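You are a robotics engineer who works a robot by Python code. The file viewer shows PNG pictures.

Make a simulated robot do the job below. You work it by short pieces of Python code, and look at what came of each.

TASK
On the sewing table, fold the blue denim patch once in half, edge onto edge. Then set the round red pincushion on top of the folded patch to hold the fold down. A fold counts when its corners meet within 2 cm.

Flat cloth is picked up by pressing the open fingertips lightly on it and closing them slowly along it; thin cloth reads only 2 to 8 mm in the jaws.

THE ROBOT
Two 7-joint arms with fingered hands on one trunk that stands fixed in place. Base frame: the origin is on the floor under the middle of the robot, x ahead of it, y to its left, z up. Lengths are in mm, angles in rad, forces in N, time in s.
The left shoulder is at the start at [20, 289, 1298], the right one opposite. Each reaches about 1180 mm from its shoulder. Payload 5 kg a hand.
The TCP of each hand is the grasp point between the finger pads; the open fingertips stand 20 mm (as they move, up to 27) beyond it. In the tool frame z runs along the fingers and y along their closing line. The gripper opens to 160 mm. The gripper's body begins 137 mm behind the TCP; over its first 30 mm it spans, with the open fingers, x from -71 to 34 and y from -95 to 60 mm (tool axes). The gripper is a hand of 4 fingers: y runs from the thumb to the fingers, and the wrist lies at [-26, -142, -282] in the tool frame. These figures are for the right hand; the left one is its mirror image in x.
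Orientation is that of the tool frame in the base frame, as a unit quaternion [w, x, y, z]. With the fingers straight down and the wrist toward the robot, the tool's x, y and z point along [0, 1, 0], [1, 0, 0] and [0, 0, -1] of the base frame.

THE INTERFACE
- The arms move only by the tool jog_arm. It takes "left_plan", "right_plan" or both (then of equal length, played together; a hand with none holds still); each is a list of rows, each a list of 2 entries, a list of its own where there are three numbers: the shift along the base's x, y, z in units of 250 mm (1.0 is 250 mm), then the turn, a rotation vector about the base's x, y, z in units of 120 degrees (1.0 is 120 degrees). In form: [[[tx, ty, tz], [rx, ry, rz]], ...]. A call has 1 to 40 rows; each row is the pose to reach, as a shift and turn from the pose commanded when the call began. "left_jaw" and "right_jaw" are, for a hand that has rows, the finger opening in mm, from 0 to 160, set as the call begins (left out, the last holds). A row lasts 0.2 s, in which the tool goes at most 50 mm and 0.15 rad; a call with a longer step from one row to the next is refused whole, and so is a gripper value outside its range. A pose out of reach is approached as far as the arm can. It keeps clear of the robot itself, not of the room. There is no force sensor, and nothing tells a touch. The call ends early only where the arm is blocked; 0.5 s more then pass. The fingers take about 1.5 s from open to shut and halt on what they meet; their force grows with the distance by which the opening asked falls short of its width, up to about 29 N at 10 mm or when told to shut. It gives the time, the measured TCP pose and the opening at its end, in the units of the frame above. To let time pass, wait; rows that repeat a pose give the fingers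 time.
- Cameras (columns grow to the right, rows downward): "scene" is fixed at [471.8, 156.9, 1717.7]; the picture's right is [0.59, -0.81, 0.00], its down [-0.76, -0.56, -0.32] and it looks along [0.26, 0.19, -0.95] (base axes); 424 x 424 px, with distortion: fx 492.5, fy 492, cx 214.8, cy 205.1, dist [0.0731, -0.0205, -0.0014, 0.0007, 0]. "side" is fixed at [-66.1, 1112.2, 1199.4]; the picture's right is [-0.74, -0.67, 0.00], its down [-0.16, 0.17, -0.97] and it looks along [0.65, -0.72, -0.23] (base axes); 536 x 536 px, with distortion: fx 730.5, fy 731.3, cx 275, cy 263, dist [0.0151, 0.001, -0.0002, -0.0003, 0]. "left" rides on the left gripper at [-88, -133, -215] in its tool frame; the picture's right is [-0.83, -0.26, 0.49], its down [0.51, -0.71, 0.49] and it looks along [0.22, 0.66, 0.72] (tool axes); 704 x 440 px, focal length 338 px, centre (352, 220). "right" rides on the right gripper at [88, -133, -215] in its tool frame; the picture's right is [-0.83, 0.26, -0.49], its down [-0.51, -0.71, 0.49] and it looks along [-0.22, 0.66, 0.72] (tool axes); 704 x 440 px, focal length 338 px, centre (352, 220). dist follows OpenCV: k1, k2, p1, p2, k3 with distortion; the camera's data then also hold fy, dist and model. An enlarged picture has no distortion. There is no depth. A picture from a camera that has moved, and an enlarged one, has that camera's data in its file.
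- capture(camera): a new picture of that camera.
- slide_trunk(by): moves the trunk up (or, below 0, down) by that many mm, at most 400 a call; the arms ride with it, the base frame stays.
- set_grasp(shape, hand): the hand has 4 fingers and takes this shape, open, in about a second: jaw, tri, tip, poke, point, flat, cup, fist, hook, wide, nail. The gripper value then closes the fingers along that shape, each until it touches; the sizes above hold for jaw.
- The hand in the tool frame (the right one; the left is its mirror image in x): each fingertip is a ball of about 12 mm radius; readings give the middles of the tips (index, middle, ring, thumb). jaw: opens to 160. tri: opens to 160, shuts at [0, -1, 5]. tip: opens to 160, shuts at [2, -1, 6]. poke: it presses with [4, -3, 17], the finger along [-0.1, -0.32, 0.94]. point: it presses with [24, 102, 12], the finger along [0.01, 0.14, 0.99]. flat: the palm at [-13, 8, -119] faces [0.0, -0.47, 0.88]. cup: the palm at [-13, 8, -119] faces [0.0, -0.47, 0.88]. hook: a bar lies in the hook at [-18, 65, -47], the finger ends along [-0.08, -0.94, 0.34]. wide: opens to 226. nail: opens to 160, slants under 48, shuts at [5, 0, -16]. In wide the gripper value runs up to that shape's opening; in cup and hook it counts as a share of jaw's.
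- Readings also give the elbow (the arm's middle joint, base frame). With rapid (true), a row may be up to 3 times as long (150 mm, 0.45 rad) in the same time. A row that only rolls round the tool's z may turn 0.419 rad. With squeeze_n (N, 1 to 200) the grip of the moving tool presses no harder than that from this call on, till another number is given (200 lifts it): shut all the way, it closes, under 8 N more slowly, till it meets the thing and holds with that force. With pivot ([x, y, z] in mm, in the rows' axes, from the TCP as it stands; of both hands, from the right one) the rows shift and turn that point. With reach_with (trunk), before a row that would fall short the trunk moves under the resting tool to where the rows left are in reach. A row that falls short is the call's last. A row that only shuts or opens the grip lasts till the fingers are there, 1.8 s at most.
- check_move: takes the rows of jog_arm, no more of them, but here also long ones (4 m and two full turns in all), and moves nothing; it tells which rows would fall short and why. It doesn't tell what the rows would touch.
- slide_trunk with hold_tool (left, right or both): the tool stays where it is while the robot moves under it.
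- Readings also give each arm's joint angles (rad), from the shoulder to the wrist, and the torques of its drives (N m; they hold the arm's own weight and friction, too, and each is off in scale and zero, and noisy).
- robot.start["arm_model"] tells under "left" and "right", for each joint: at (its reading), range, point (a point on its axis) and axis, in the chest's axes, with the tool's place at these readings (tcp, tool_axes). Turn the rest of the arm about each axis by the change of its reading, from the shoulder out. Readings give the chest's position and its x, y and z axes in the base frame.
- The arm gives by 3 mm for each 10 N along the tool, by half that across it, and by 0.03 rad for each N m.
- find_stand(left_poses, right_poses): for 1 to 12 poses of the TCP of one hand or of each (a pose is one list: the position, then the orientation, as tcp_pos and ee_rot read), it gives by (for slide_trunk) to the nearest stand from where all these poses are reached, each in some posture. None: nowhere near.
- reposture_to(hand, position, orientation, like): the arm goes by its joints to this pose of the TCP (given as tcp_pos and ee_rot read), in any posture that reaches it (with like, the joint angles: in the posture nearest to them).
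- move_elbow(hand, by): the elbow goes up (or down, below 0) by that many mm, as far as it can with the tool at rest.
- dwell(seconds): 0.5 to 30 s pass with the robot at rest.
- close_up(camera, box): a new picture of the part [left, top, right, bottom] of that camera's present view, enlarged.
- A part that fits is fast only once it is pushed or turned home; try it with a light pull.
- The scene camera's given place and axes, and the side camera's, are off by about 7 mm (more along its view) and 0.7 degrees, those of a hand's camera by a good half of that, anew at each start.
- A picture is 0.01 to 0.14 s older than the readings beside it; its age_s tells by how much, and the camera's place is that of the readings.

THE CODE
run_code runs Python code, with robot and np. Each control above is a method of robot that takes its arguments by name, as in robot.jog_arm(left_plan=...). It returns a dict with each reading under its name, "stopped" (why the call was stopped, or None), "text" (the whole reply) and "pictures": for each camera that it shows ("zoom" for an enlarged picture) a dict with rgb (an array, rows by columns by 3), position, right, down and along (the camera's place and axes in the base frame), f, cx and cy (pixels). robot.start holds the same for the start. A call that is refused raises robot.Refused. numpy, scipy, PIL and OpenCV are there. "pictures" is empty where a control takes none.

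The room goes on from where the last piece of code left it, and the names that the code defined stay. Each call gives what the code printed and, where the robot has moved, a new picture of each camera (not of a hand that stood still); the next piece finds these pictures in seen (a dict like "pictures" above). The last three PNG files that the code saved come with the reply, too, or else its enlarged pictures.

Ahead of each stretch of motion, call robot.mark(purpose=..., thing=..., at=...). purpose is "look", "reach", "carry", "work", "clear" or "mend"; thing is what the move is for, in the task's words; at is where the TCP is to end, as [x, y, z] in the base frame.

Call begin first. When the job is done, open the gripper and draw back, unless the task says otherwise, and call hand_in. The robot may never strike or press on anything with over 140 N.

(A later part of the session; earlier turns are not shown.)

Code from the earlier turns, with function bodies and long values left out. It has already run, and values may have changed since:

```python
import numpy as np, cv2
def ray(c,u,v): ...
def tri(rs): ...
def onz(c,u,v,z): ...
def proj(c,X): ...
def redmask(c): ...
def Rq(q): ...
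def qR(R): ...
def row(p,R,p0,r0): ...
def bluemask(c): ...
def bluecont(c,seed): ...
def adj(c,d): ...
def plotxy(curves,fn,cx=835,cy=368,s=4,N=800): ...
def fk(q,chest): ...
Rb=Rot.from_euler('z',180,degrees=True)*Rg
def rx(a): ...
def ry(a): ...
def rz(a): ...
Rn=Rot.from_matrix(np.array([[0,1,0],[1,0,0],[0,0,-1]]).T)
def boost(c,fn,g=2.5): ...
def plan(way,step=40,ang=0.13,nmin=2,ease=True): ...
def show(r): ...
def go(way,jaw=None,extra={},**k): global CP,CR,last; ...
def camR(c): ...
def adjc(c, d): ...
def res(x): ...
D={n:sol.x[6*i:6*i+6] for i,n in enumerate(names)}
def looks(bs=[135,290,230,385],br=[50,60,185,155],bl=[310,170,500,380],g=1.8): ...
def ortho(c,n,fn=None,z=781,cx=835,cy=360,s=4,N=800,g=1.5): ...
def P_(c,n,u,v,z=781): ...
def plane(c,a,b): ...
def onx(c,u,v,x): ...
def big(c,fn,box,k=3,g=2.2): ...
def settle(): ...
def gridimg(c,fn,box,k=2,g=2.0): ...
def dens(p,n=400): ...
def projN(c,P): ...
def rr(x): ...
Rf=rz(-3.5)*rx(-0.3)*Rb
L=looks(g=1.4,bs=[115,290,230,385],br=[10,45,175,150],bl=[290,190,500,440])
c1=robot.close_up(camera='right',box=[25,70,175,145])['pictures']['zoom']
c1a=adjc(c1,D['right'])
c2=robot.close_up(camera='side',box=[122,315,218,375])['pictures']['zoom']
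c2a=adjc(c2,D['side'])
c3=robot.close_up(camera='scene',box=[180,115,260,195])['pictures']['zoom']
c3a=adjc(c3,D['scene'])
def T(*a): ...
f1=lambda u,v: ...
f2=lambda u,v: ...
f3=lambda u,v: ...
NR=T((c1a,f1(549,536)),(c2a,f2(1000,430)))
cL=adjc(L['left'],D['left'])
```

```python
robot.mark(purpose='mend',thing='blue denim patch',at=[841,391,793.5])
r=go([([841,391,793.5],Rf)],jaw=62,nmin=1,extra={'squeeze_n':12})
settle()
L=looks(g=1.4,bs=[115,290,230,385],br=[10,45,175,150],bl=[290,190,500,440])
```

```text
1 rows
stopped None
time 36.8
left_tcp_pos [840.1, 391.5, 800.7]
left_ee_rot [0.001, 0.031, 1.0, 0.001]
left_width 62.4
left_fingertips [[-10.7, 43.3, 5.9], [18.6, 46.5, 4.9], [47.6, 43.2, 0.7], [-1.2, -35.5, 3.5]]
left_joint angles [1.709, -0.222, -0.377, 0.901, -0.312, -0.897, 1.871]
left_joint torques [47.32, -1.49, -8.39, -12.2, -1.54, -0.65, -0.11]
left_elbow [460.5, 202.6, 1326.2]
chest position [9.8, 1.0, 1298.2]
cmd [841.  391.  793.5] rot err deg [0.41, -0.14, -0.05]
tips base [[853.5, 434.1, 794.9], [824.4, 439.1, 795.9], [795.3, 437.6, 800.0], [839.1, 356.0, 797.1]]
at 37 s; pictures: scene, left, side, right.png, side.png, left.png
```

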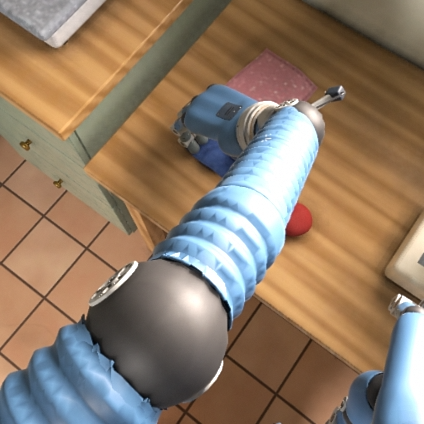

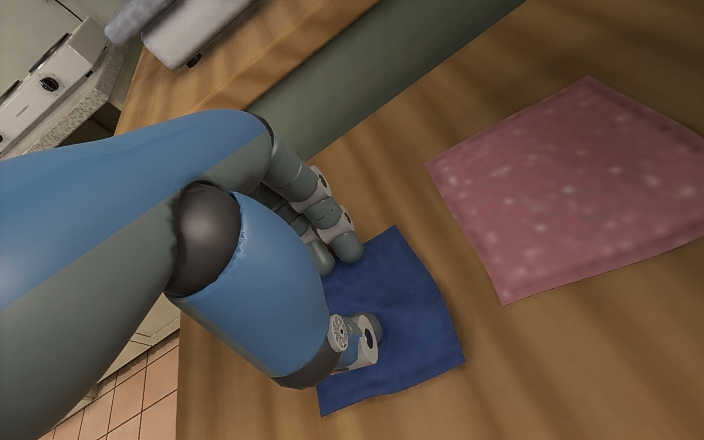

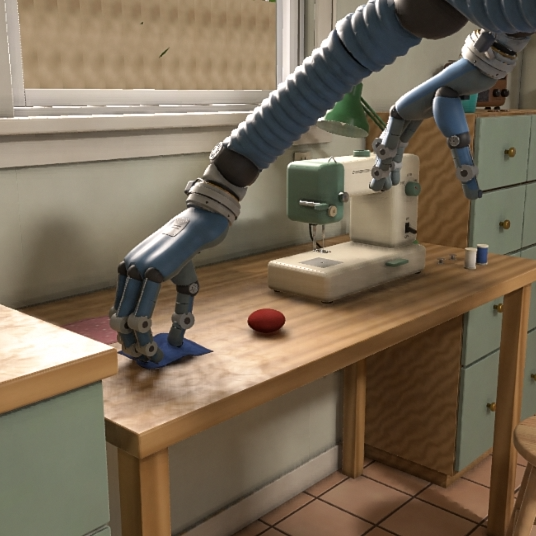

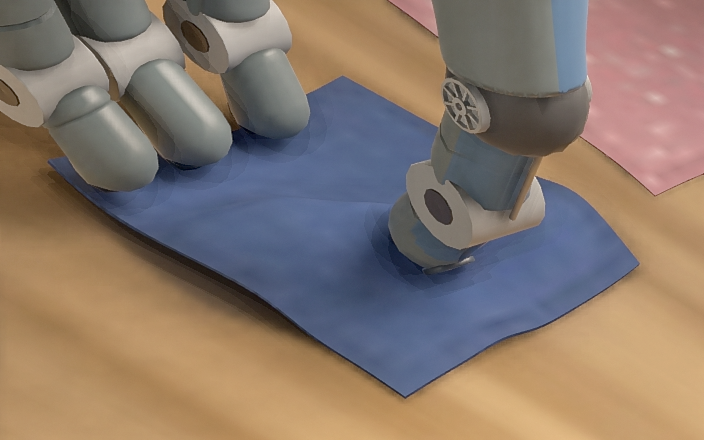

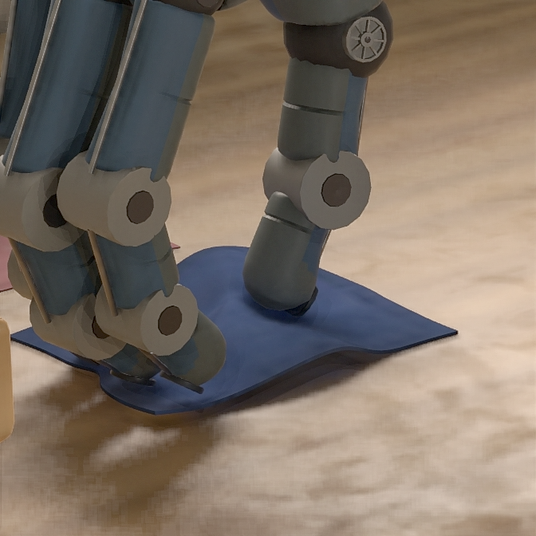

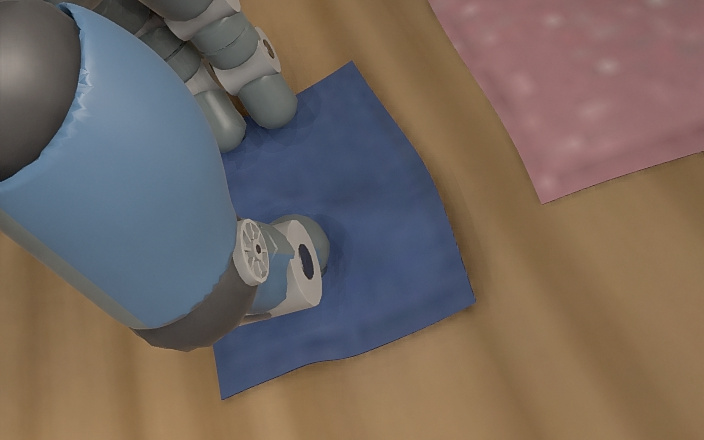

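```python
way=[([841,390,812],rz(-6)*Rb),([841,385,826],rz(-30)*Rb),([840,378,818],Rn)]
rows=plan(way,step=10);chk=robot.check_move(left_plan=rows);print(chk['text'])
if 'every row is in reach' in chk['text']:
    robot.mark(purpose='reach',thing='blue denim patch',at=[840,378,795])
    r=go(way,jaw=66,step=10)
    settle()
    L=looks(g=1.4,bs=[110,290,230,385],br=[10,45,185,155],bl=[290,190,520,440])
```

```text
every row is in reach
left fingertips at the last pose, as now bent (base frame): [[879.0, 367.0, 815.0], [882.0, 396.0, 816.0], [880.0, 425.0, 820.0], [807.0, 376.0, 819.0]]
19 rows
stopped None
time 42.7
left_tcp_pos [837.2, 376.9, 821.5]
left_ee_rot [0.002, 0.705, 0.709, 0.001]
left_width 64.7
left_fingertips [[-9.7, 46.4, 6.9], [19.3, 45.5, 5.7], [49.3, 46.1, 0.9], [-0.1, -46.5, 4.3]]
left_joint angles [1.963, 0.054, -0.192, 1.41, -1.066, 0.223, 1.058]
left_joint torques [49.53, -3.92, -3.84, -15.91, 0.81, 2.08, 0.24]
left_elbow [446.9, 322.6, 1437.1]
chest position [10.4, 2.1, 1297.0]
cmd [840. 378. 818.] rot err deg [-0.08, -0.24, 0.32]
tips base [[883.7, 367.5, 814.8], [882.6, 396.4, 816.0], [883.0, 426.5, 820.7], [790.7, 376.5, 817.0]]
at 43 s; pictures: scene, left, side, right.png, side.png, left.png
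```

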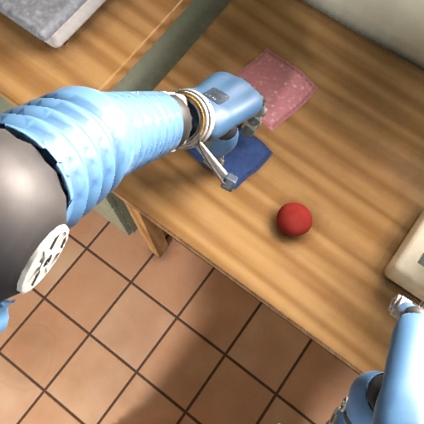

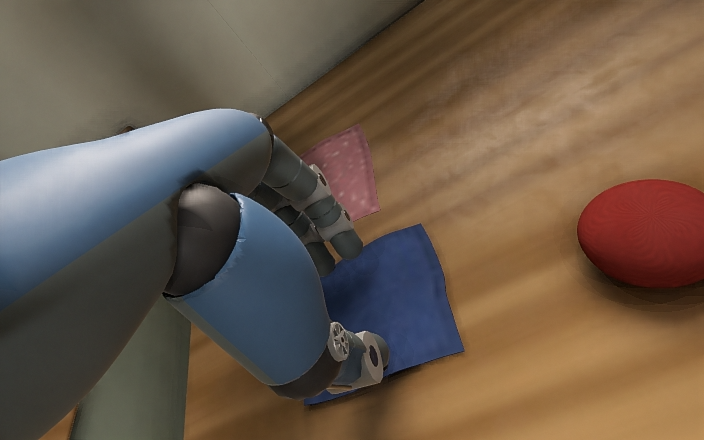

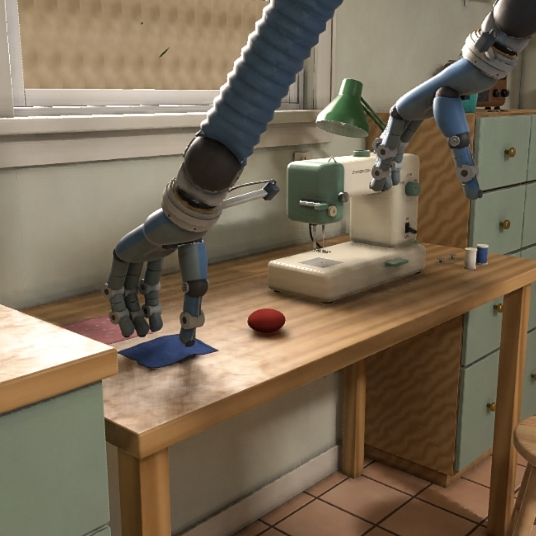

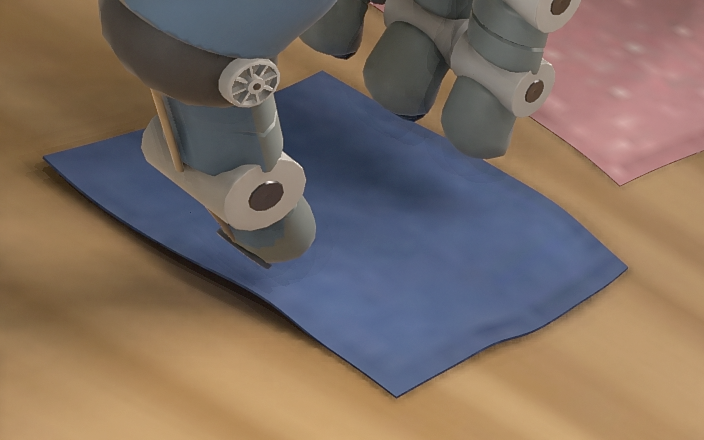

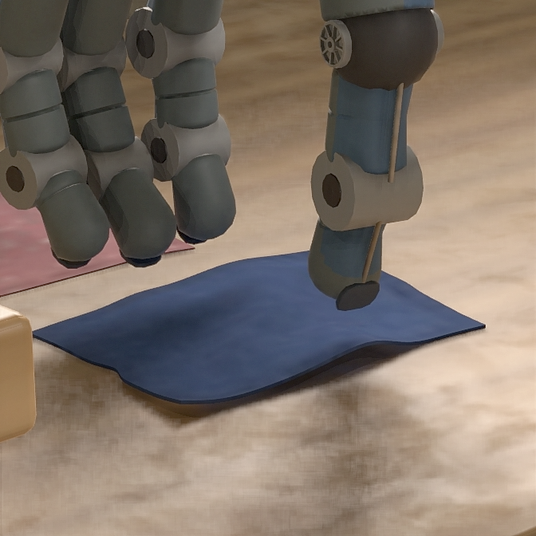

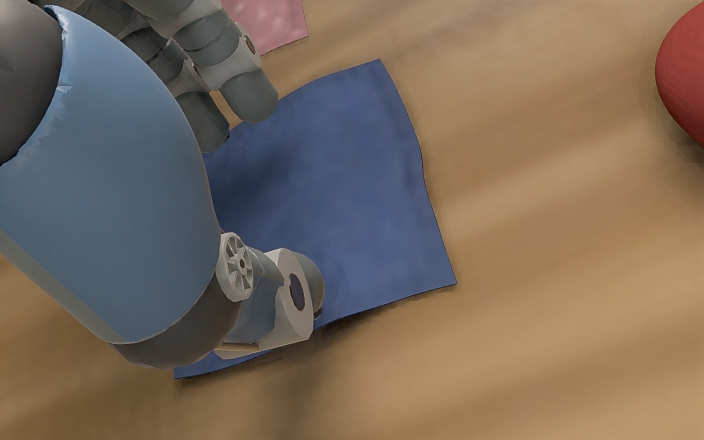

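```python
cR=adjc(L['right'],D['right']);cS=adjc(L['side'],D['side']);cL=adjc(L['left'],D['left'])
NL=T((cR,(43,158)),(cS,(180,402)),(cL,(174,377)));NR=T((cR,(396,397)),(cS,(486,326)),(cL,(457,284)))
FR=T((cR,(627,268)),(cL,(380,59)));FL=T((cS,(31,333)),(cR,(323,71)))
print(NL,NR,FR,FL);NL,NR,FR,FL=NL[0],NR[0],FR[0],FL[0]
print([np.linalg.norm(a-b).round(1) for a,b in((NL,NR),(NR,FR),(FR,FL),(FL,NL),(NL,FR),(NR,FL))])
ortho(L['right'],'right','b.png',cy=375);ortho(L['side'],'side','a.png',cy=375)
c=robot.close_up(camera='side',box=[115,318,222,380])['pictures']['zoom'];big(c,'c.png',(0,100,536,420),2)
```

```text
(array([788.3, 455.1, 786.1]), [0.9, 0.3, 1.1]) (array([775.7, 322.3, 781.1]), [0.1, 0.8, 0.9]) (array([891. , 307.9, 778.5]), [0.4, 0.4]) (array([894.7, 439.8, 780.9]), [0.0, 0.0])
[np.float64(133.5), np.float64(116.2), np.float64(132.0), np.float64(107.6), np.float64(179.7), np.float64(167.2)]
at 43 s; pictures: b.png, a.png, c.png
```

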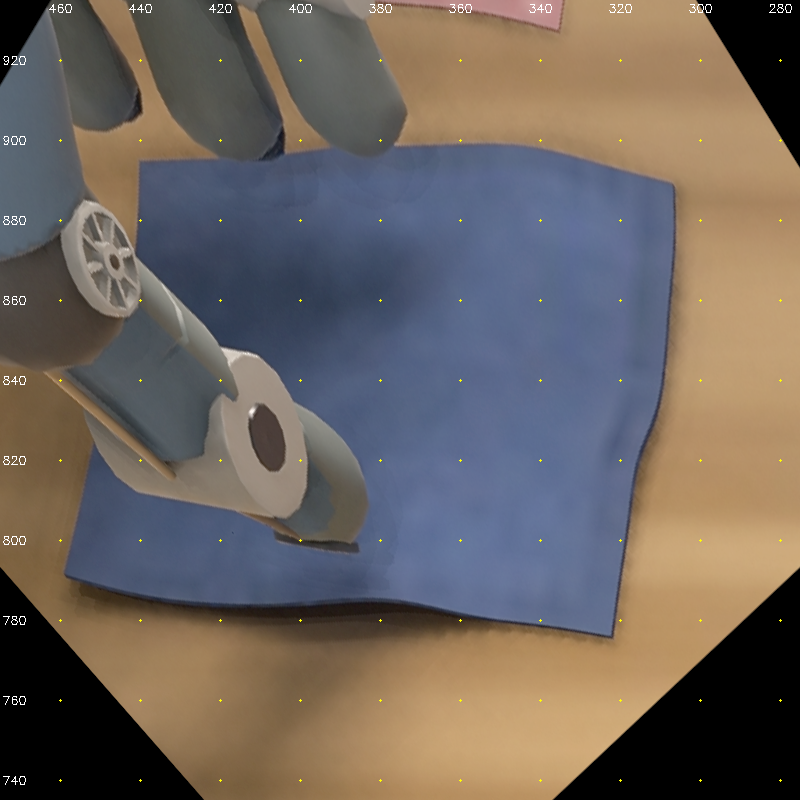

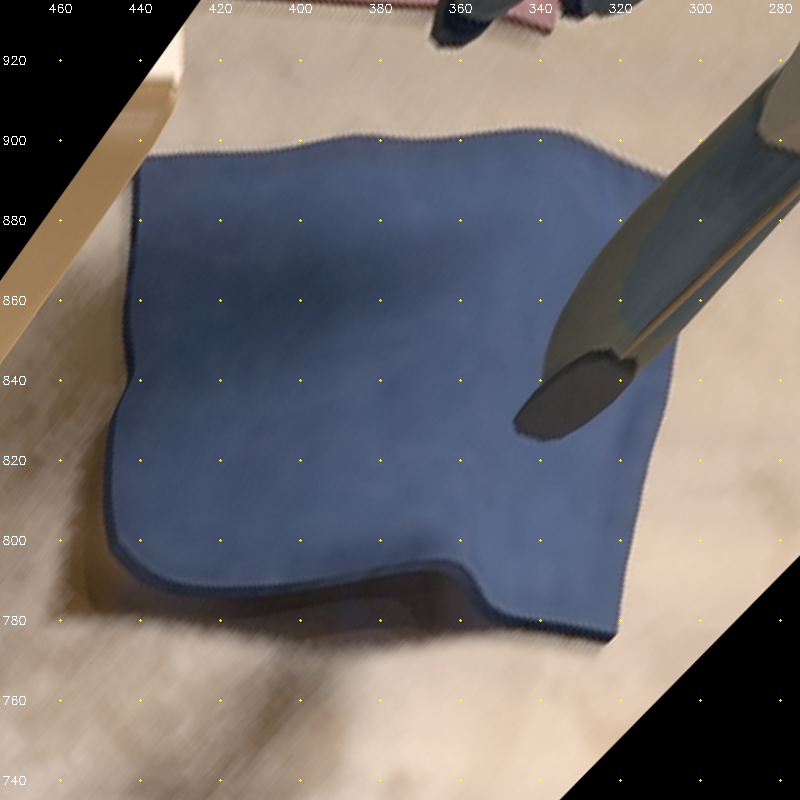

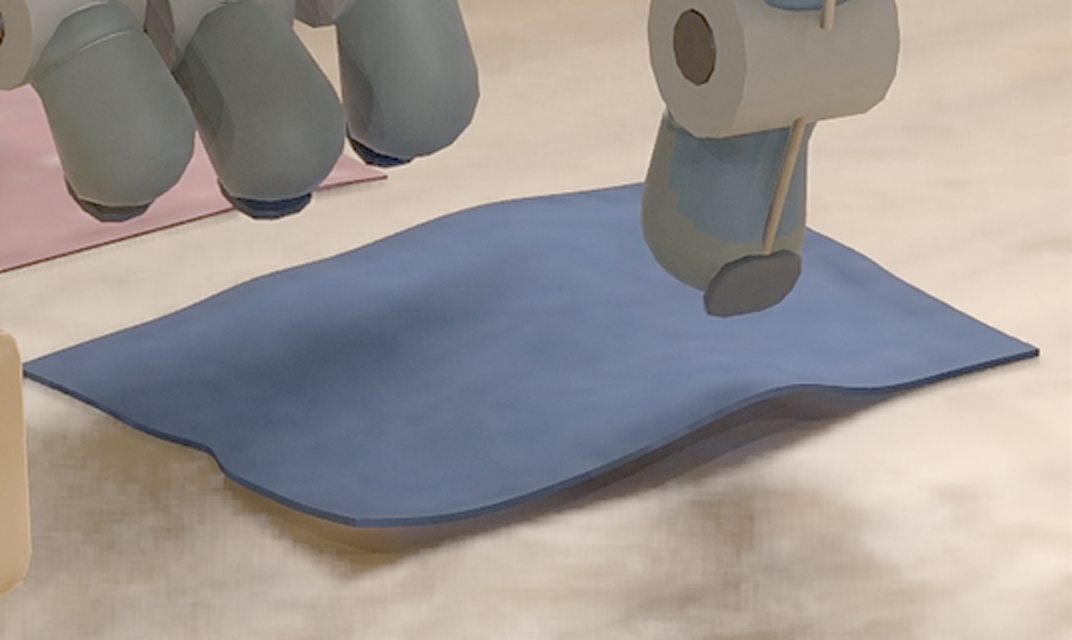

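```python
Rh=rz(-5)*ry(0.2)*Rn
r=go([([841,380.5,806],Rh),([841,380.5,793.5],Rh)],step=6)
robot.mark(purpose='work',thing='blue denim patch',at=[841,380.5,793.5])
r=go([([841,380.5,793.5],Rh)],jaw=50,nmin=1,extra={'squeeze_n':8})
settle()
L=looks(g=1.4,bs=[110,290,230,385],br=[10,45,185,155],bl=[290,190,520,440])
```

```text
5 rows
stopped None
time 44.3
left_tcp_pos [839.3, 379.8, 801.2]
left_ee_rot [0.002, 0.737, 0.676, -0.002]
left_width 65.5
left_fingertips [[-10.1, 43.9, 7.0], [19.3, 45.5, 5.7], [49.3, 46.1, 0.9], [0.4, -47.1, 3.7]]
left_joint angles [1.922, 0.159, -0.091, 1.346, -1.232, 0.202, 1.033]
left_joint torques [44.67, -2.59, 0.36, -13.93, 0.44, 1.17, -0.07]
left_elbow [446.5, 363.2, 1417.7]
chest position [9.9, 1.7, 1297.9]
cmd [841.  380.5 793.5] rot err deg [-0.34, -0.19, 0.06]
tips base [[882.2, 365.9, 794.3], [886.3, 395.1, 795.4], [889.5, 424.9, 800.0], [792.4, 384.2, 797.5]]
1 rows
stopped None
time 45.1
left_tcp_pos [839.5, 379.8, 801.3]
left_ee_rot [0.001, 0.736, 0.676, -0.003]
left_width 54.4
left_fingertips [[-10.2, 39.4, 6.2], [19.5, 37.4, 6.2], [47.5, 38.2, 0.9], [-0.3, -40.9, 5.2]]
left_joint angles [1.922, 0.162, -0.086, 1.346, -1.246, 0.194, 1.042]
left_joint torques [43.93, -3.1, -0.16, -12.33, 0.07, 0.98, -0.04]
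left_elbow [445.4, 363.9, 1419.5]
chest position [10.2, 1.7, 1297.9]
cmd [841.  380.5 793.5] rot err deg [-0.33, -0.02, 0.13]
tips base [[877.9, 366.3, 795.1], [878.4, 396.0, 794.9], [881.6, 423.9, 800.0], [798.7, 382.9, 796.2]]
at 45 s; pictures: scene, left, side, right.png, side.png, left.png
```

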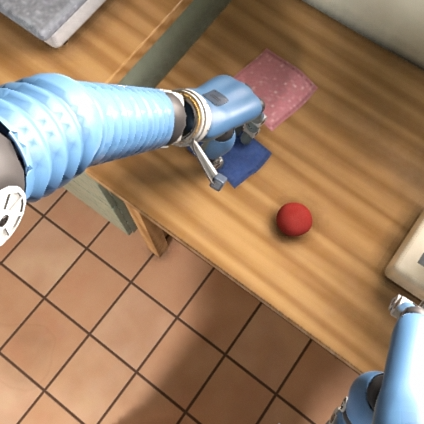

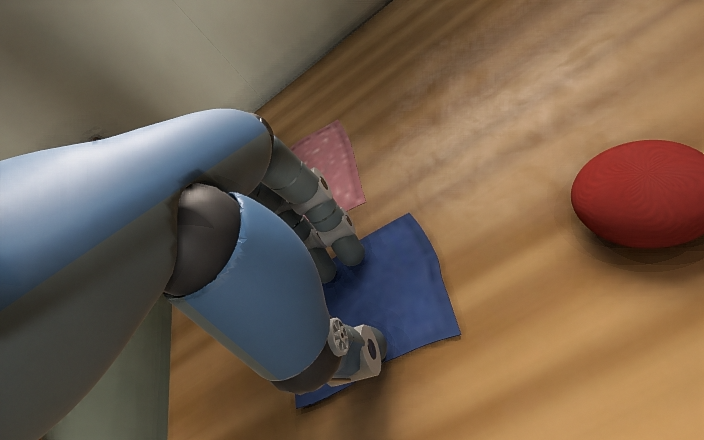

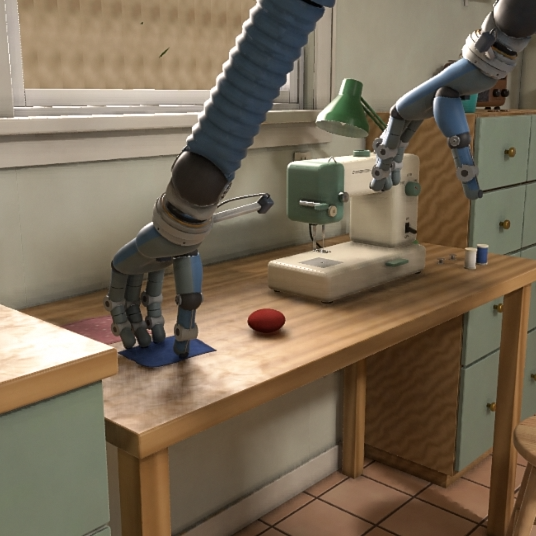

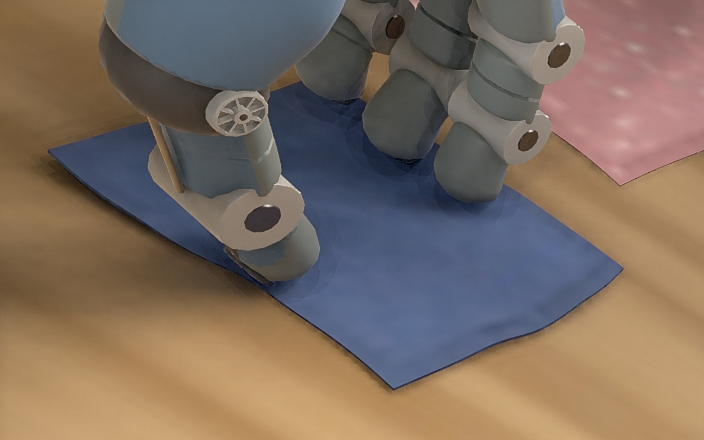

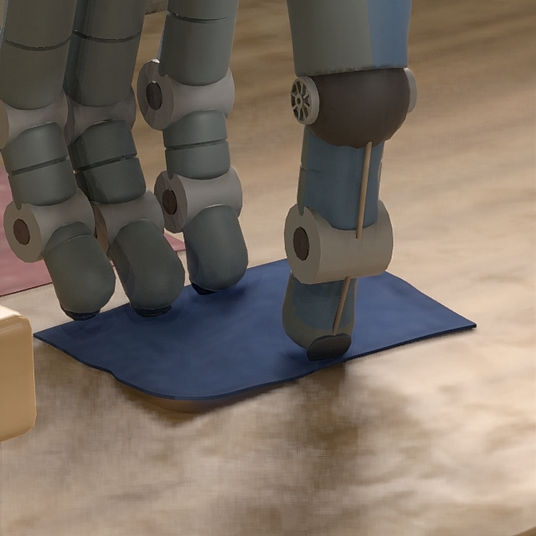

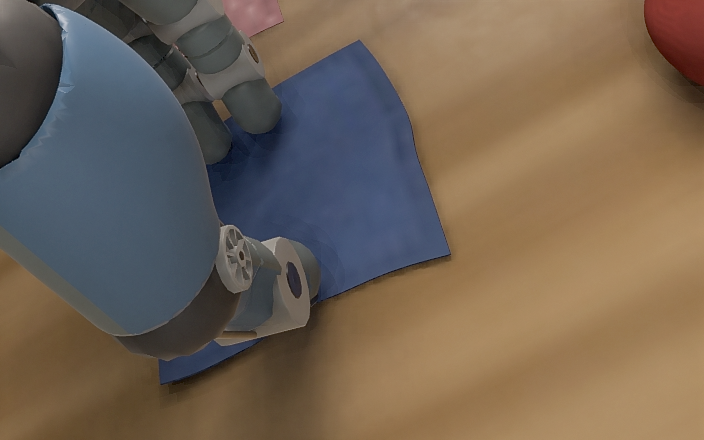

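```python
cR=adjc(L['right'],D['right']);cS=adjc(L['side'],D['side']);cL=adjc(L['left'],D['left'])
NL=T((cR,(49,151)),(cS,(170,398)),(cL,(160,383)));NR=T((cR,(393,389)),(cS,(476,324)),(cL,(450,256)))
FR=T((cR,(623,268)),(cL,(360,40)));FL=(onz(cS,33,335,781),0)
print(NL,NR,FR,FL);NL,NR,FR,FL=NL[0],NR[0],FR[0],FL[0]
print([np.linalg.norm(a-b).round(1) for a,b in((NL,NR),(NR,FR),(FR,FL),(FL,NL),(NL,FR),(NR,FL))])
ortho(L['right'],'right','b.png',cy=375);ortho(L['left'],'left','a.png',cy=375)
```

```text
(array([791.9, 456.1, 786.6]), [1.1, 0.3, 0.8]) (array([778.1, 324.7, 781.8]), [0.4, 0.4, 0.7]) (array([887. , 307.3, 782.3]), [0.8, 0.8]) (array([892.2, 440.7, 781. ]), 0)
[np.float64(132.2), np.float64(110.3), np.float64(133.6), np.float64(101.6), np.float64(176.7), np.float64(162.8)]
at 45 s; pictures: b.png, a.png
```

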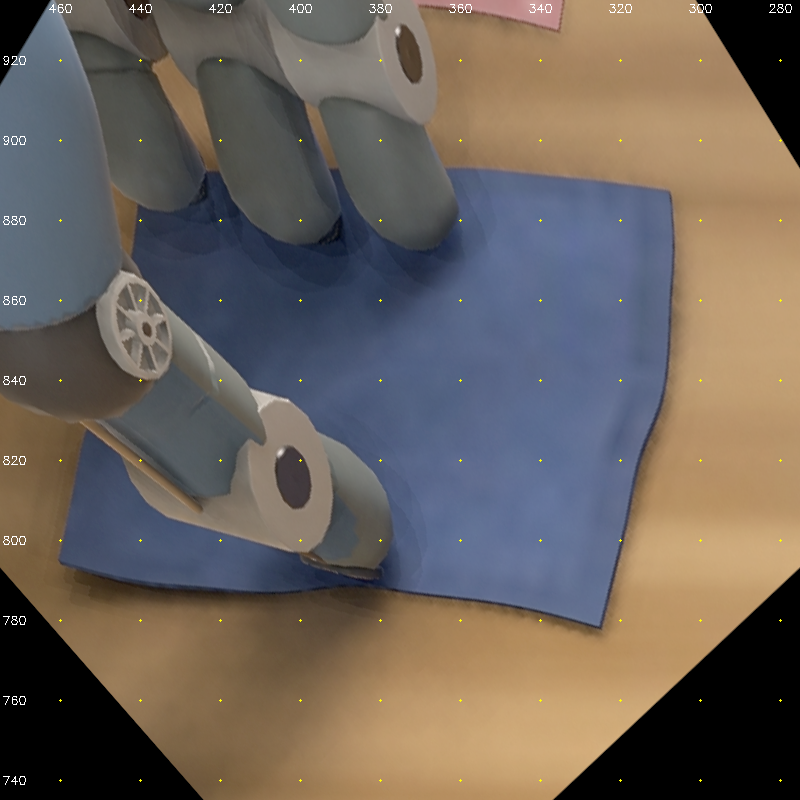

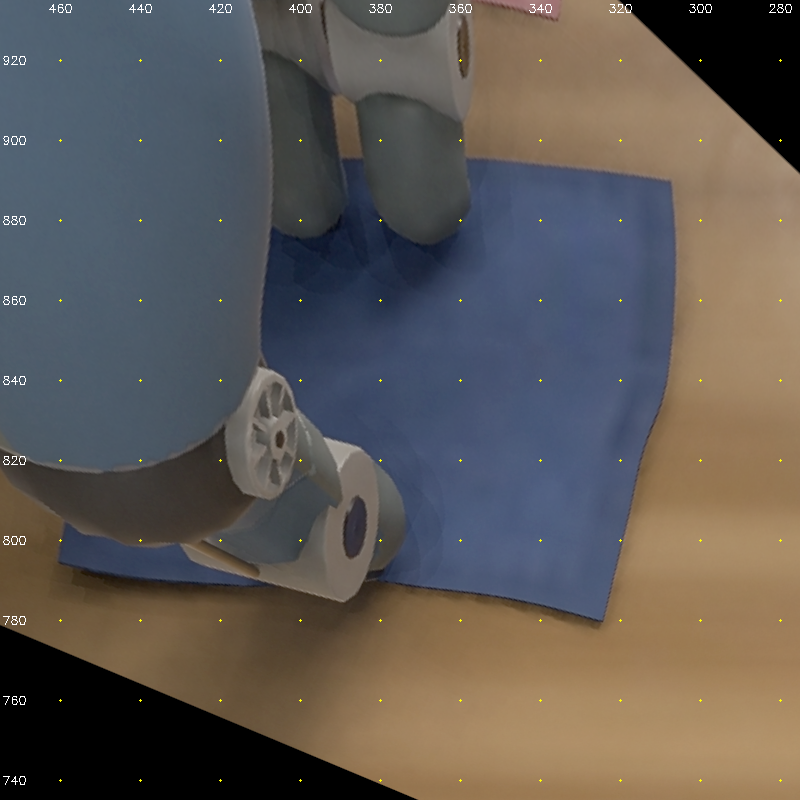

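```python
r=go([([841,380.5,793.5],Rh)],jaw=36,nmin=1,extra={'squeeze_n':9})
settle()
L=looks(g=1.4,bs=[110,290,230,385],br=[10,45,185,155],bl=[290,190,520,440])
```

```text
1 rows
stopped None
time 46.0
left_tcp_pos [842.1, 380.3, 801.1]
left_ee_rot [0.002, 0.736, 0.676, -0.002]
left_width 44.1
left_fingertips [[-10.0, 31.3, 4.9], [19.4, 31.7, 5.5], [48.8, 29.4, -0.2], [-0.6, -29.1, 3.1]]
left_joint angles [1.92, 0.159, -0.091, 1.344, -1.232, 0.201, 1.033]
left_joint torques [45.55, -2.59, 0.17, -12.15, 0.26, 1.14, -0.03]
left_elbow [446.4, 363.4, 1420.1]
chest position [10.4, 1.6, 1297.7]
cmd [841.  380.5 793.5] rot err deg [-0.34, -0.19, 0.13]
tips base [[872.4, 367.7, 796.3], [875.3, 396.9, 795.5], [875.5, 426.4, 801.0], [813.1, 382.2, 798.0]]
at 46 s; pictures: scene, left, side, right.png, side.png, left.png
```

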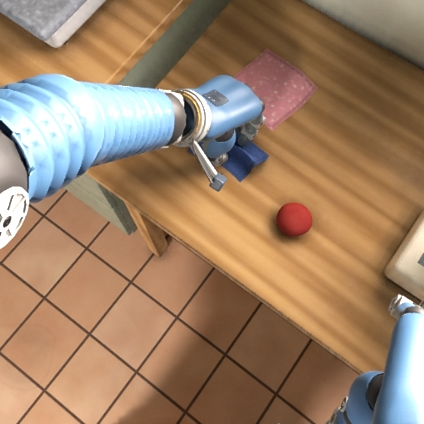

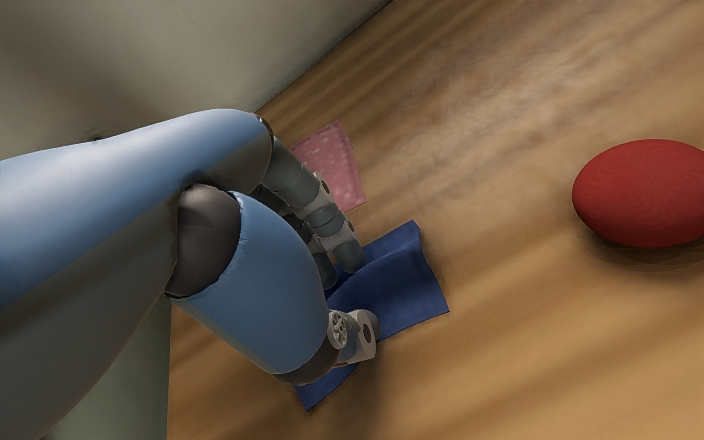

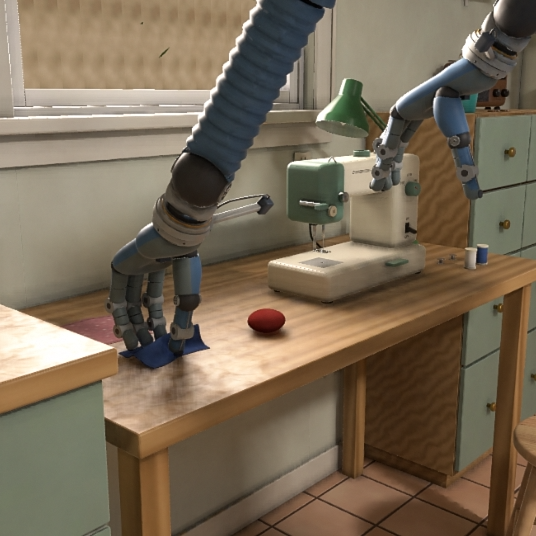

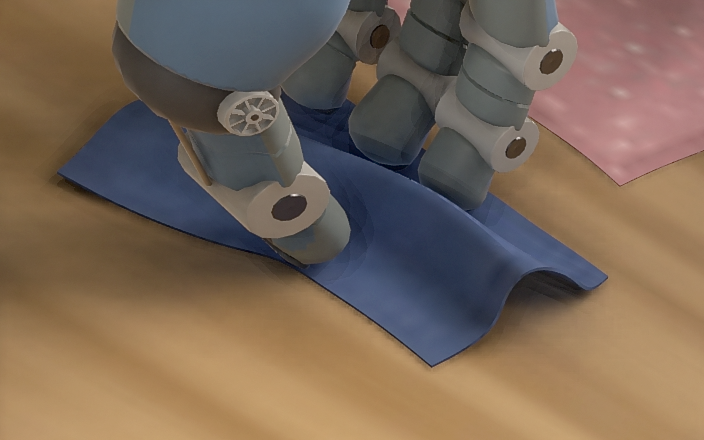

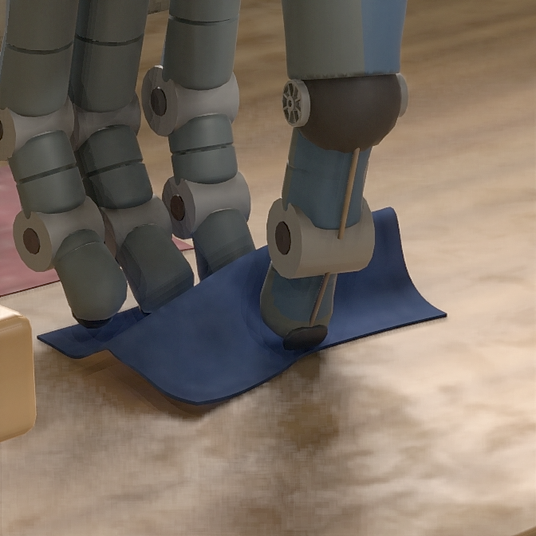

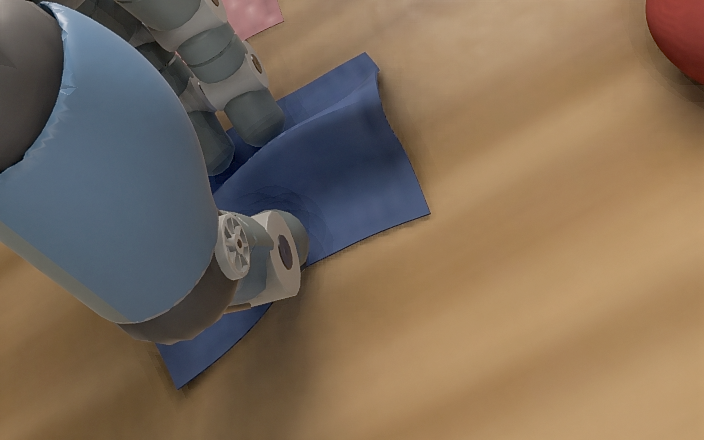

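```python
cR=adjc(L['right'],D['right']);cS=adjc(L['side'],D['side']);cL=adjc(L['left'],D['left'])
NL=T((cR,(58,174)),(cS,(198,402)),(cL,(179,389)));NR=T((cR,(432,365)),(cS,(447,316)),(cL,(430,214)))
FR=T((cR,(608,277)),(cL,(366,52)));FL=(onz(cS,37,338,781),0)
print(NL,NR,FR,FL)
print('crest R',T((cR,(530,271)),(cS,(392,209)),(cL,(378,88))))
print('crest L',T((cR,(135,100)),(cS,(106,349))))
n1,p1=plane(cR,(360,163),(440,194));n2,p2=plane(cL,(230,175),(280,136));n3,p3=plane(cS,(200,284),(255,249))
for y in(365,380,395):
    print(np.linalg.solve(np.array([n1,n3,[0,1,0]]),[n1@p1,n3@p3,y]),np.linalg.solve(np.array([n2,n3,[0,1,0]]),[n2@p2,n3@p3,y]))
c1=robot.close_up(camera='right',box=[70,75,175,145])['pictures']['zoom'];gridimg(c1,'a.png',(0,0,704,440),1.5)
c2=robot.close_up(camera='side',box=[115,315,215,385])['pictures']['zoom'];gridimg(c2,'b.png',(0,80,536,450))
c3=robot.close_up(camera='scene',box=[195,115,275,195])['pictures']['zoom'];gridimg(c3,'c.png',(0,0,424,424),2,1.5)
```

```text
(array([786.7, 448.5, 784.5]), [0.9, 0.2, 0.9]) (array([796.2, 323.2, 780.7]), [0.5, 1.0, 0.8]) (array([878.9, 308.4, 781.8]), [0.8, 0.8]) (array([888.5, 441.7, 781. ]), 0)
crest R (array([836.6, 312.7, 811.4]), [1.9, 0.6, 2.3])
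crest L (array([826.5, 454.7, 793.8]), [2.5, 2.5])
[838.8 365.  814.3] [847.3 365.  808.8]
[838.4 380.  810.6] [850.  380.  803.2]
[837.9 395.  807. ] [852.7 395.  797.5]
at 46 s; pictures: a.png, b.png, c.png
```

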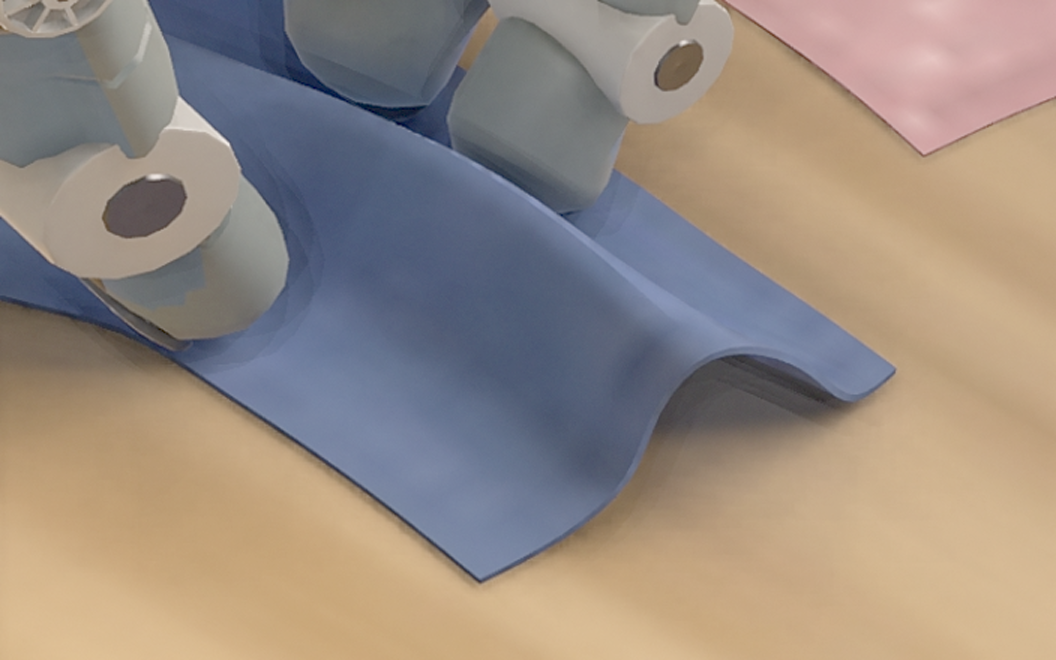

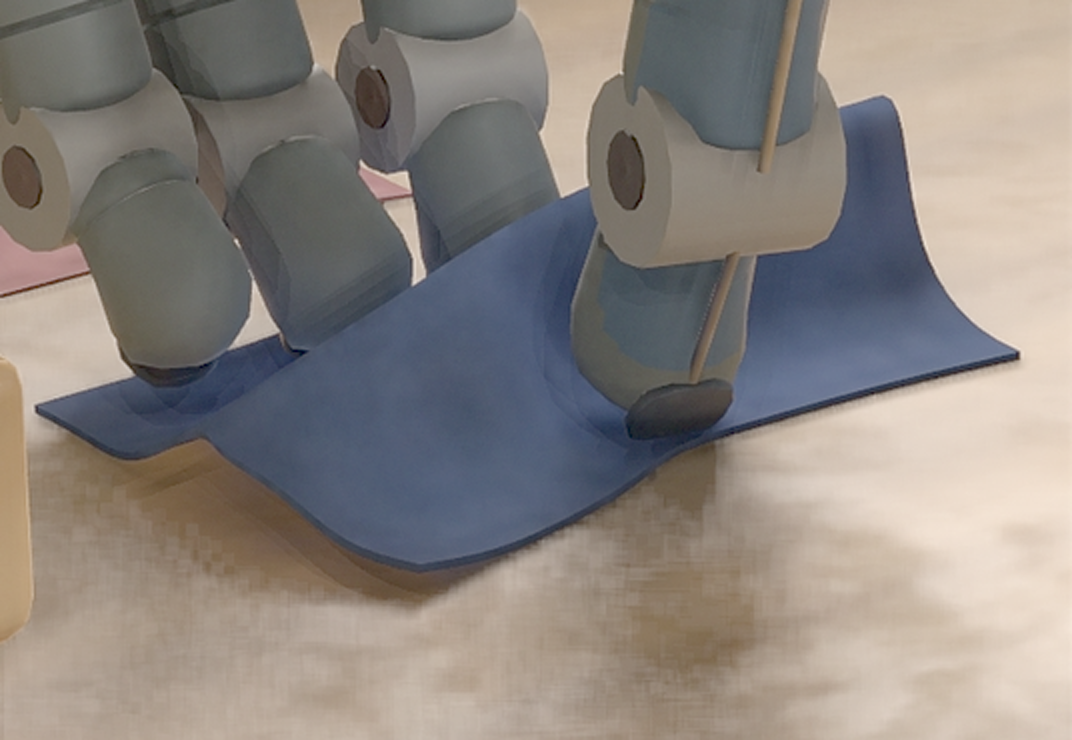

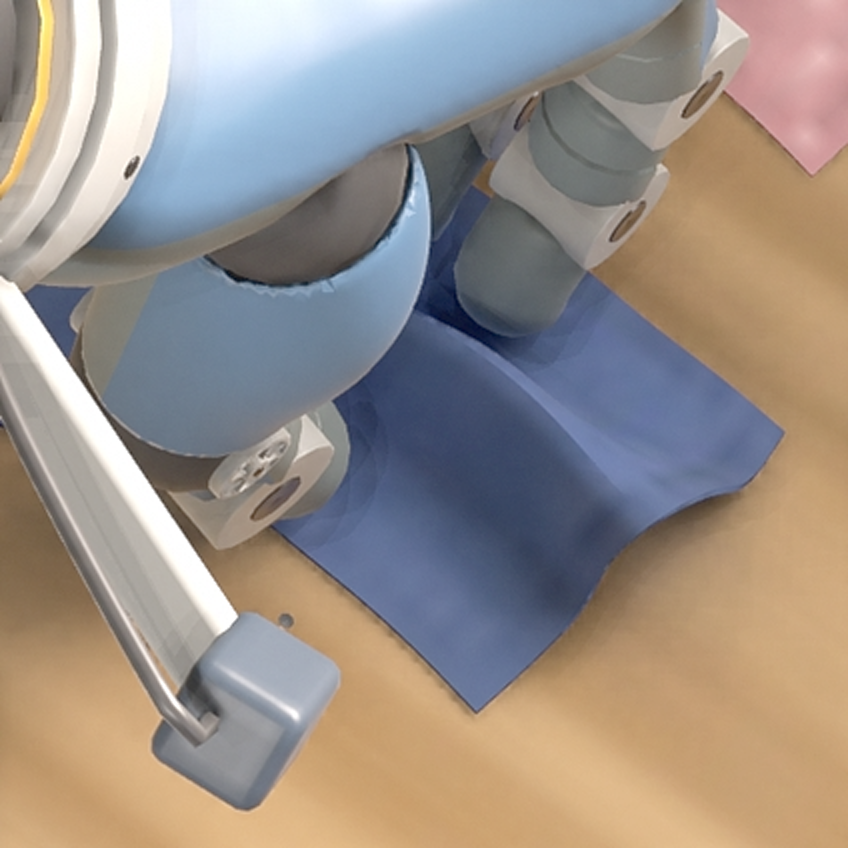

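```python
r=go([([841,380.5,794],Rh)],jaw=20,nmin=1,extra={'squeeze_n':10})
settle()
L=looks(g=1.4,bs=[110,290,230,385],br=[10,45,185,155],bl=[290,190,520,440])
```

```text
1 rows
stopped None
time 47.2
left_tcp_pos [840.8, 379.1, 799.8]
left_ee_rot [0.001, 0.736, 0.677, -0.004]
left_width 30.4
left_fingertips [[-9.9, 24.1, 4.4], [18.6, 24.0, 4.7], [48.6, 23.8, -0.2], [-0.9, -21.1, 2.3]]
left_joint angles [1.92, 0.161, -0.087, 1.344, -1.239, 0.195, 1.038]
left_joint torques [47.12, -3.32, 0.09, -13.12, 0.34, 1.38, 0.01]
left_elbow [445.0, 363.6, 1415.7]
chest position [10.6, 1.6, 1297.7]
cmd [841.  380.5 794. ] rot err deg [-0.41, 0.06, 0.22]
tips base [[864.0, 367.2, 795.4], [866.2, 395.6, 794.9], [868.6, 425.5, 799.6], [819.7, 379.9, 797.6]]
at 47 s; pictures: scene, left, side, right.png, side.png, left.png
```

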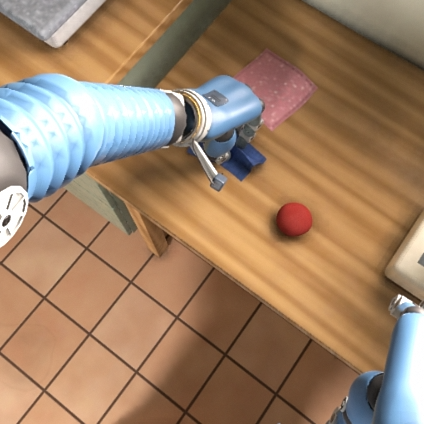

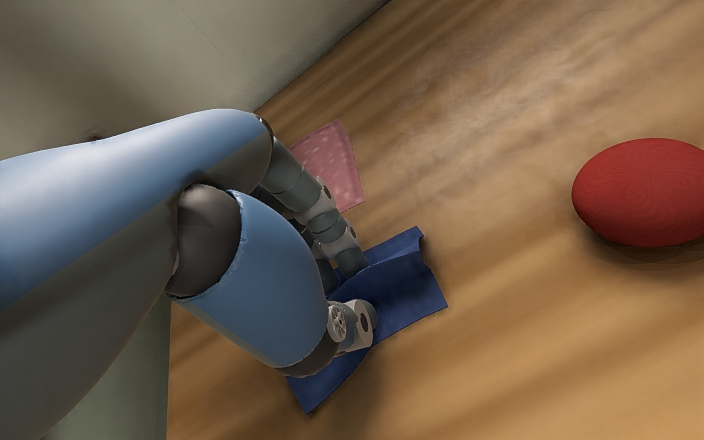

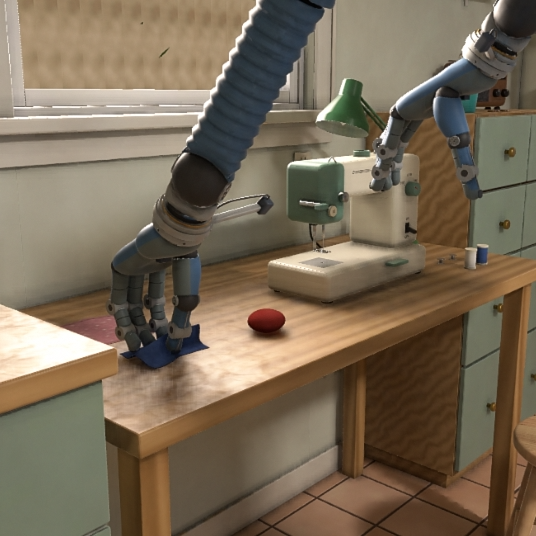

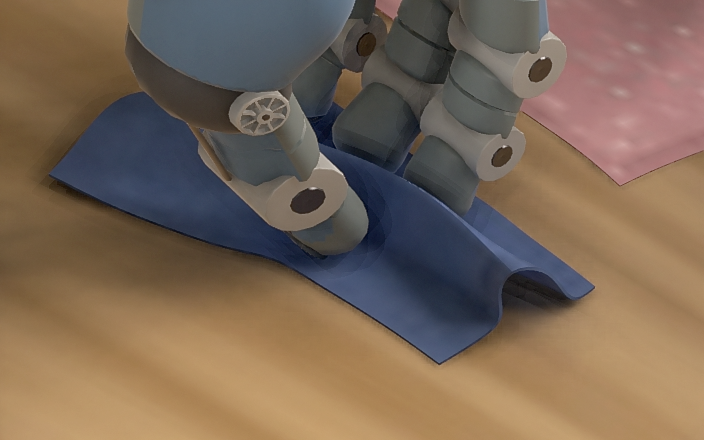

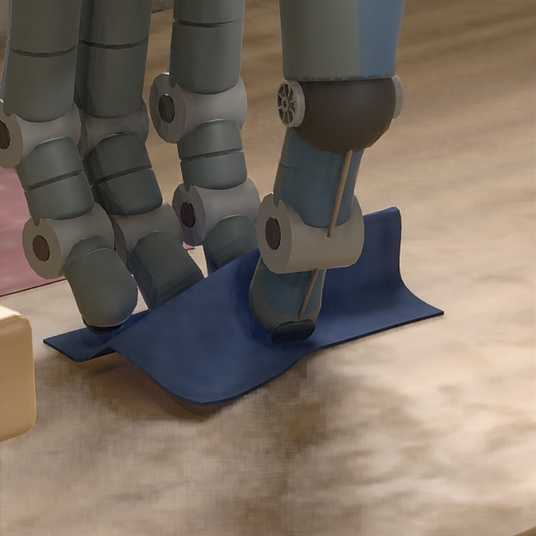

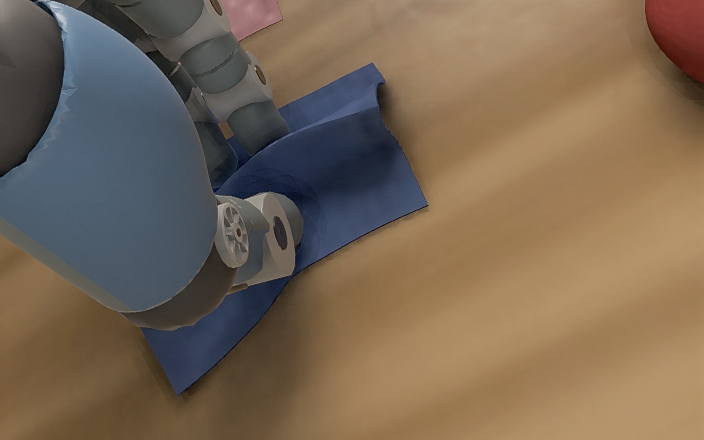

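```python
r=go([([841,380.5,795],Rh)],jaw=0,nmin=1,extra={'squeeze_n':20})
settle()
L=looks(g=1.4,bs=[110,290,230,385],br=[10,45,185,155],bl=[290,190,520,440])
```

```text
1 rows
stopped None
time 48.2
left_tcp_pos [839.4, 380.3, 798.5]
left_ee_rot [-0.001, 0.736, 0.677, -0.004]
left_width 17.8
left_fingertips [[-10.2, 15.4, 4.3], [19.4, 15.5, 4.1], [49.1, 16.8, 0.2], [-2.0, -10.7, 0.1]]
left_joint angles [1.922, 0.162, -0.086, 1.346, -1.246, 0.19, 1.042]
left_joint torques [49.27, -3.18, 1.06, -14.16, 0.38, 1.71, 0.07]
left_elbow [448.7, 367.8, 1418.4]
chest position [10.8, 1.8, 1297.7]
cmd [841.  380.5 795. ] rot err deg [-0.24, 0.22, 0.22]
tips base [[853.9, 368.8, 794.1], [856.4, 398.3, 794.2], [860.2, 427.8, 798.0], [828.6, 379.2, 798.5]]
at 48 s; pictures: scene, left, side, right.png, side.png, left.png
```

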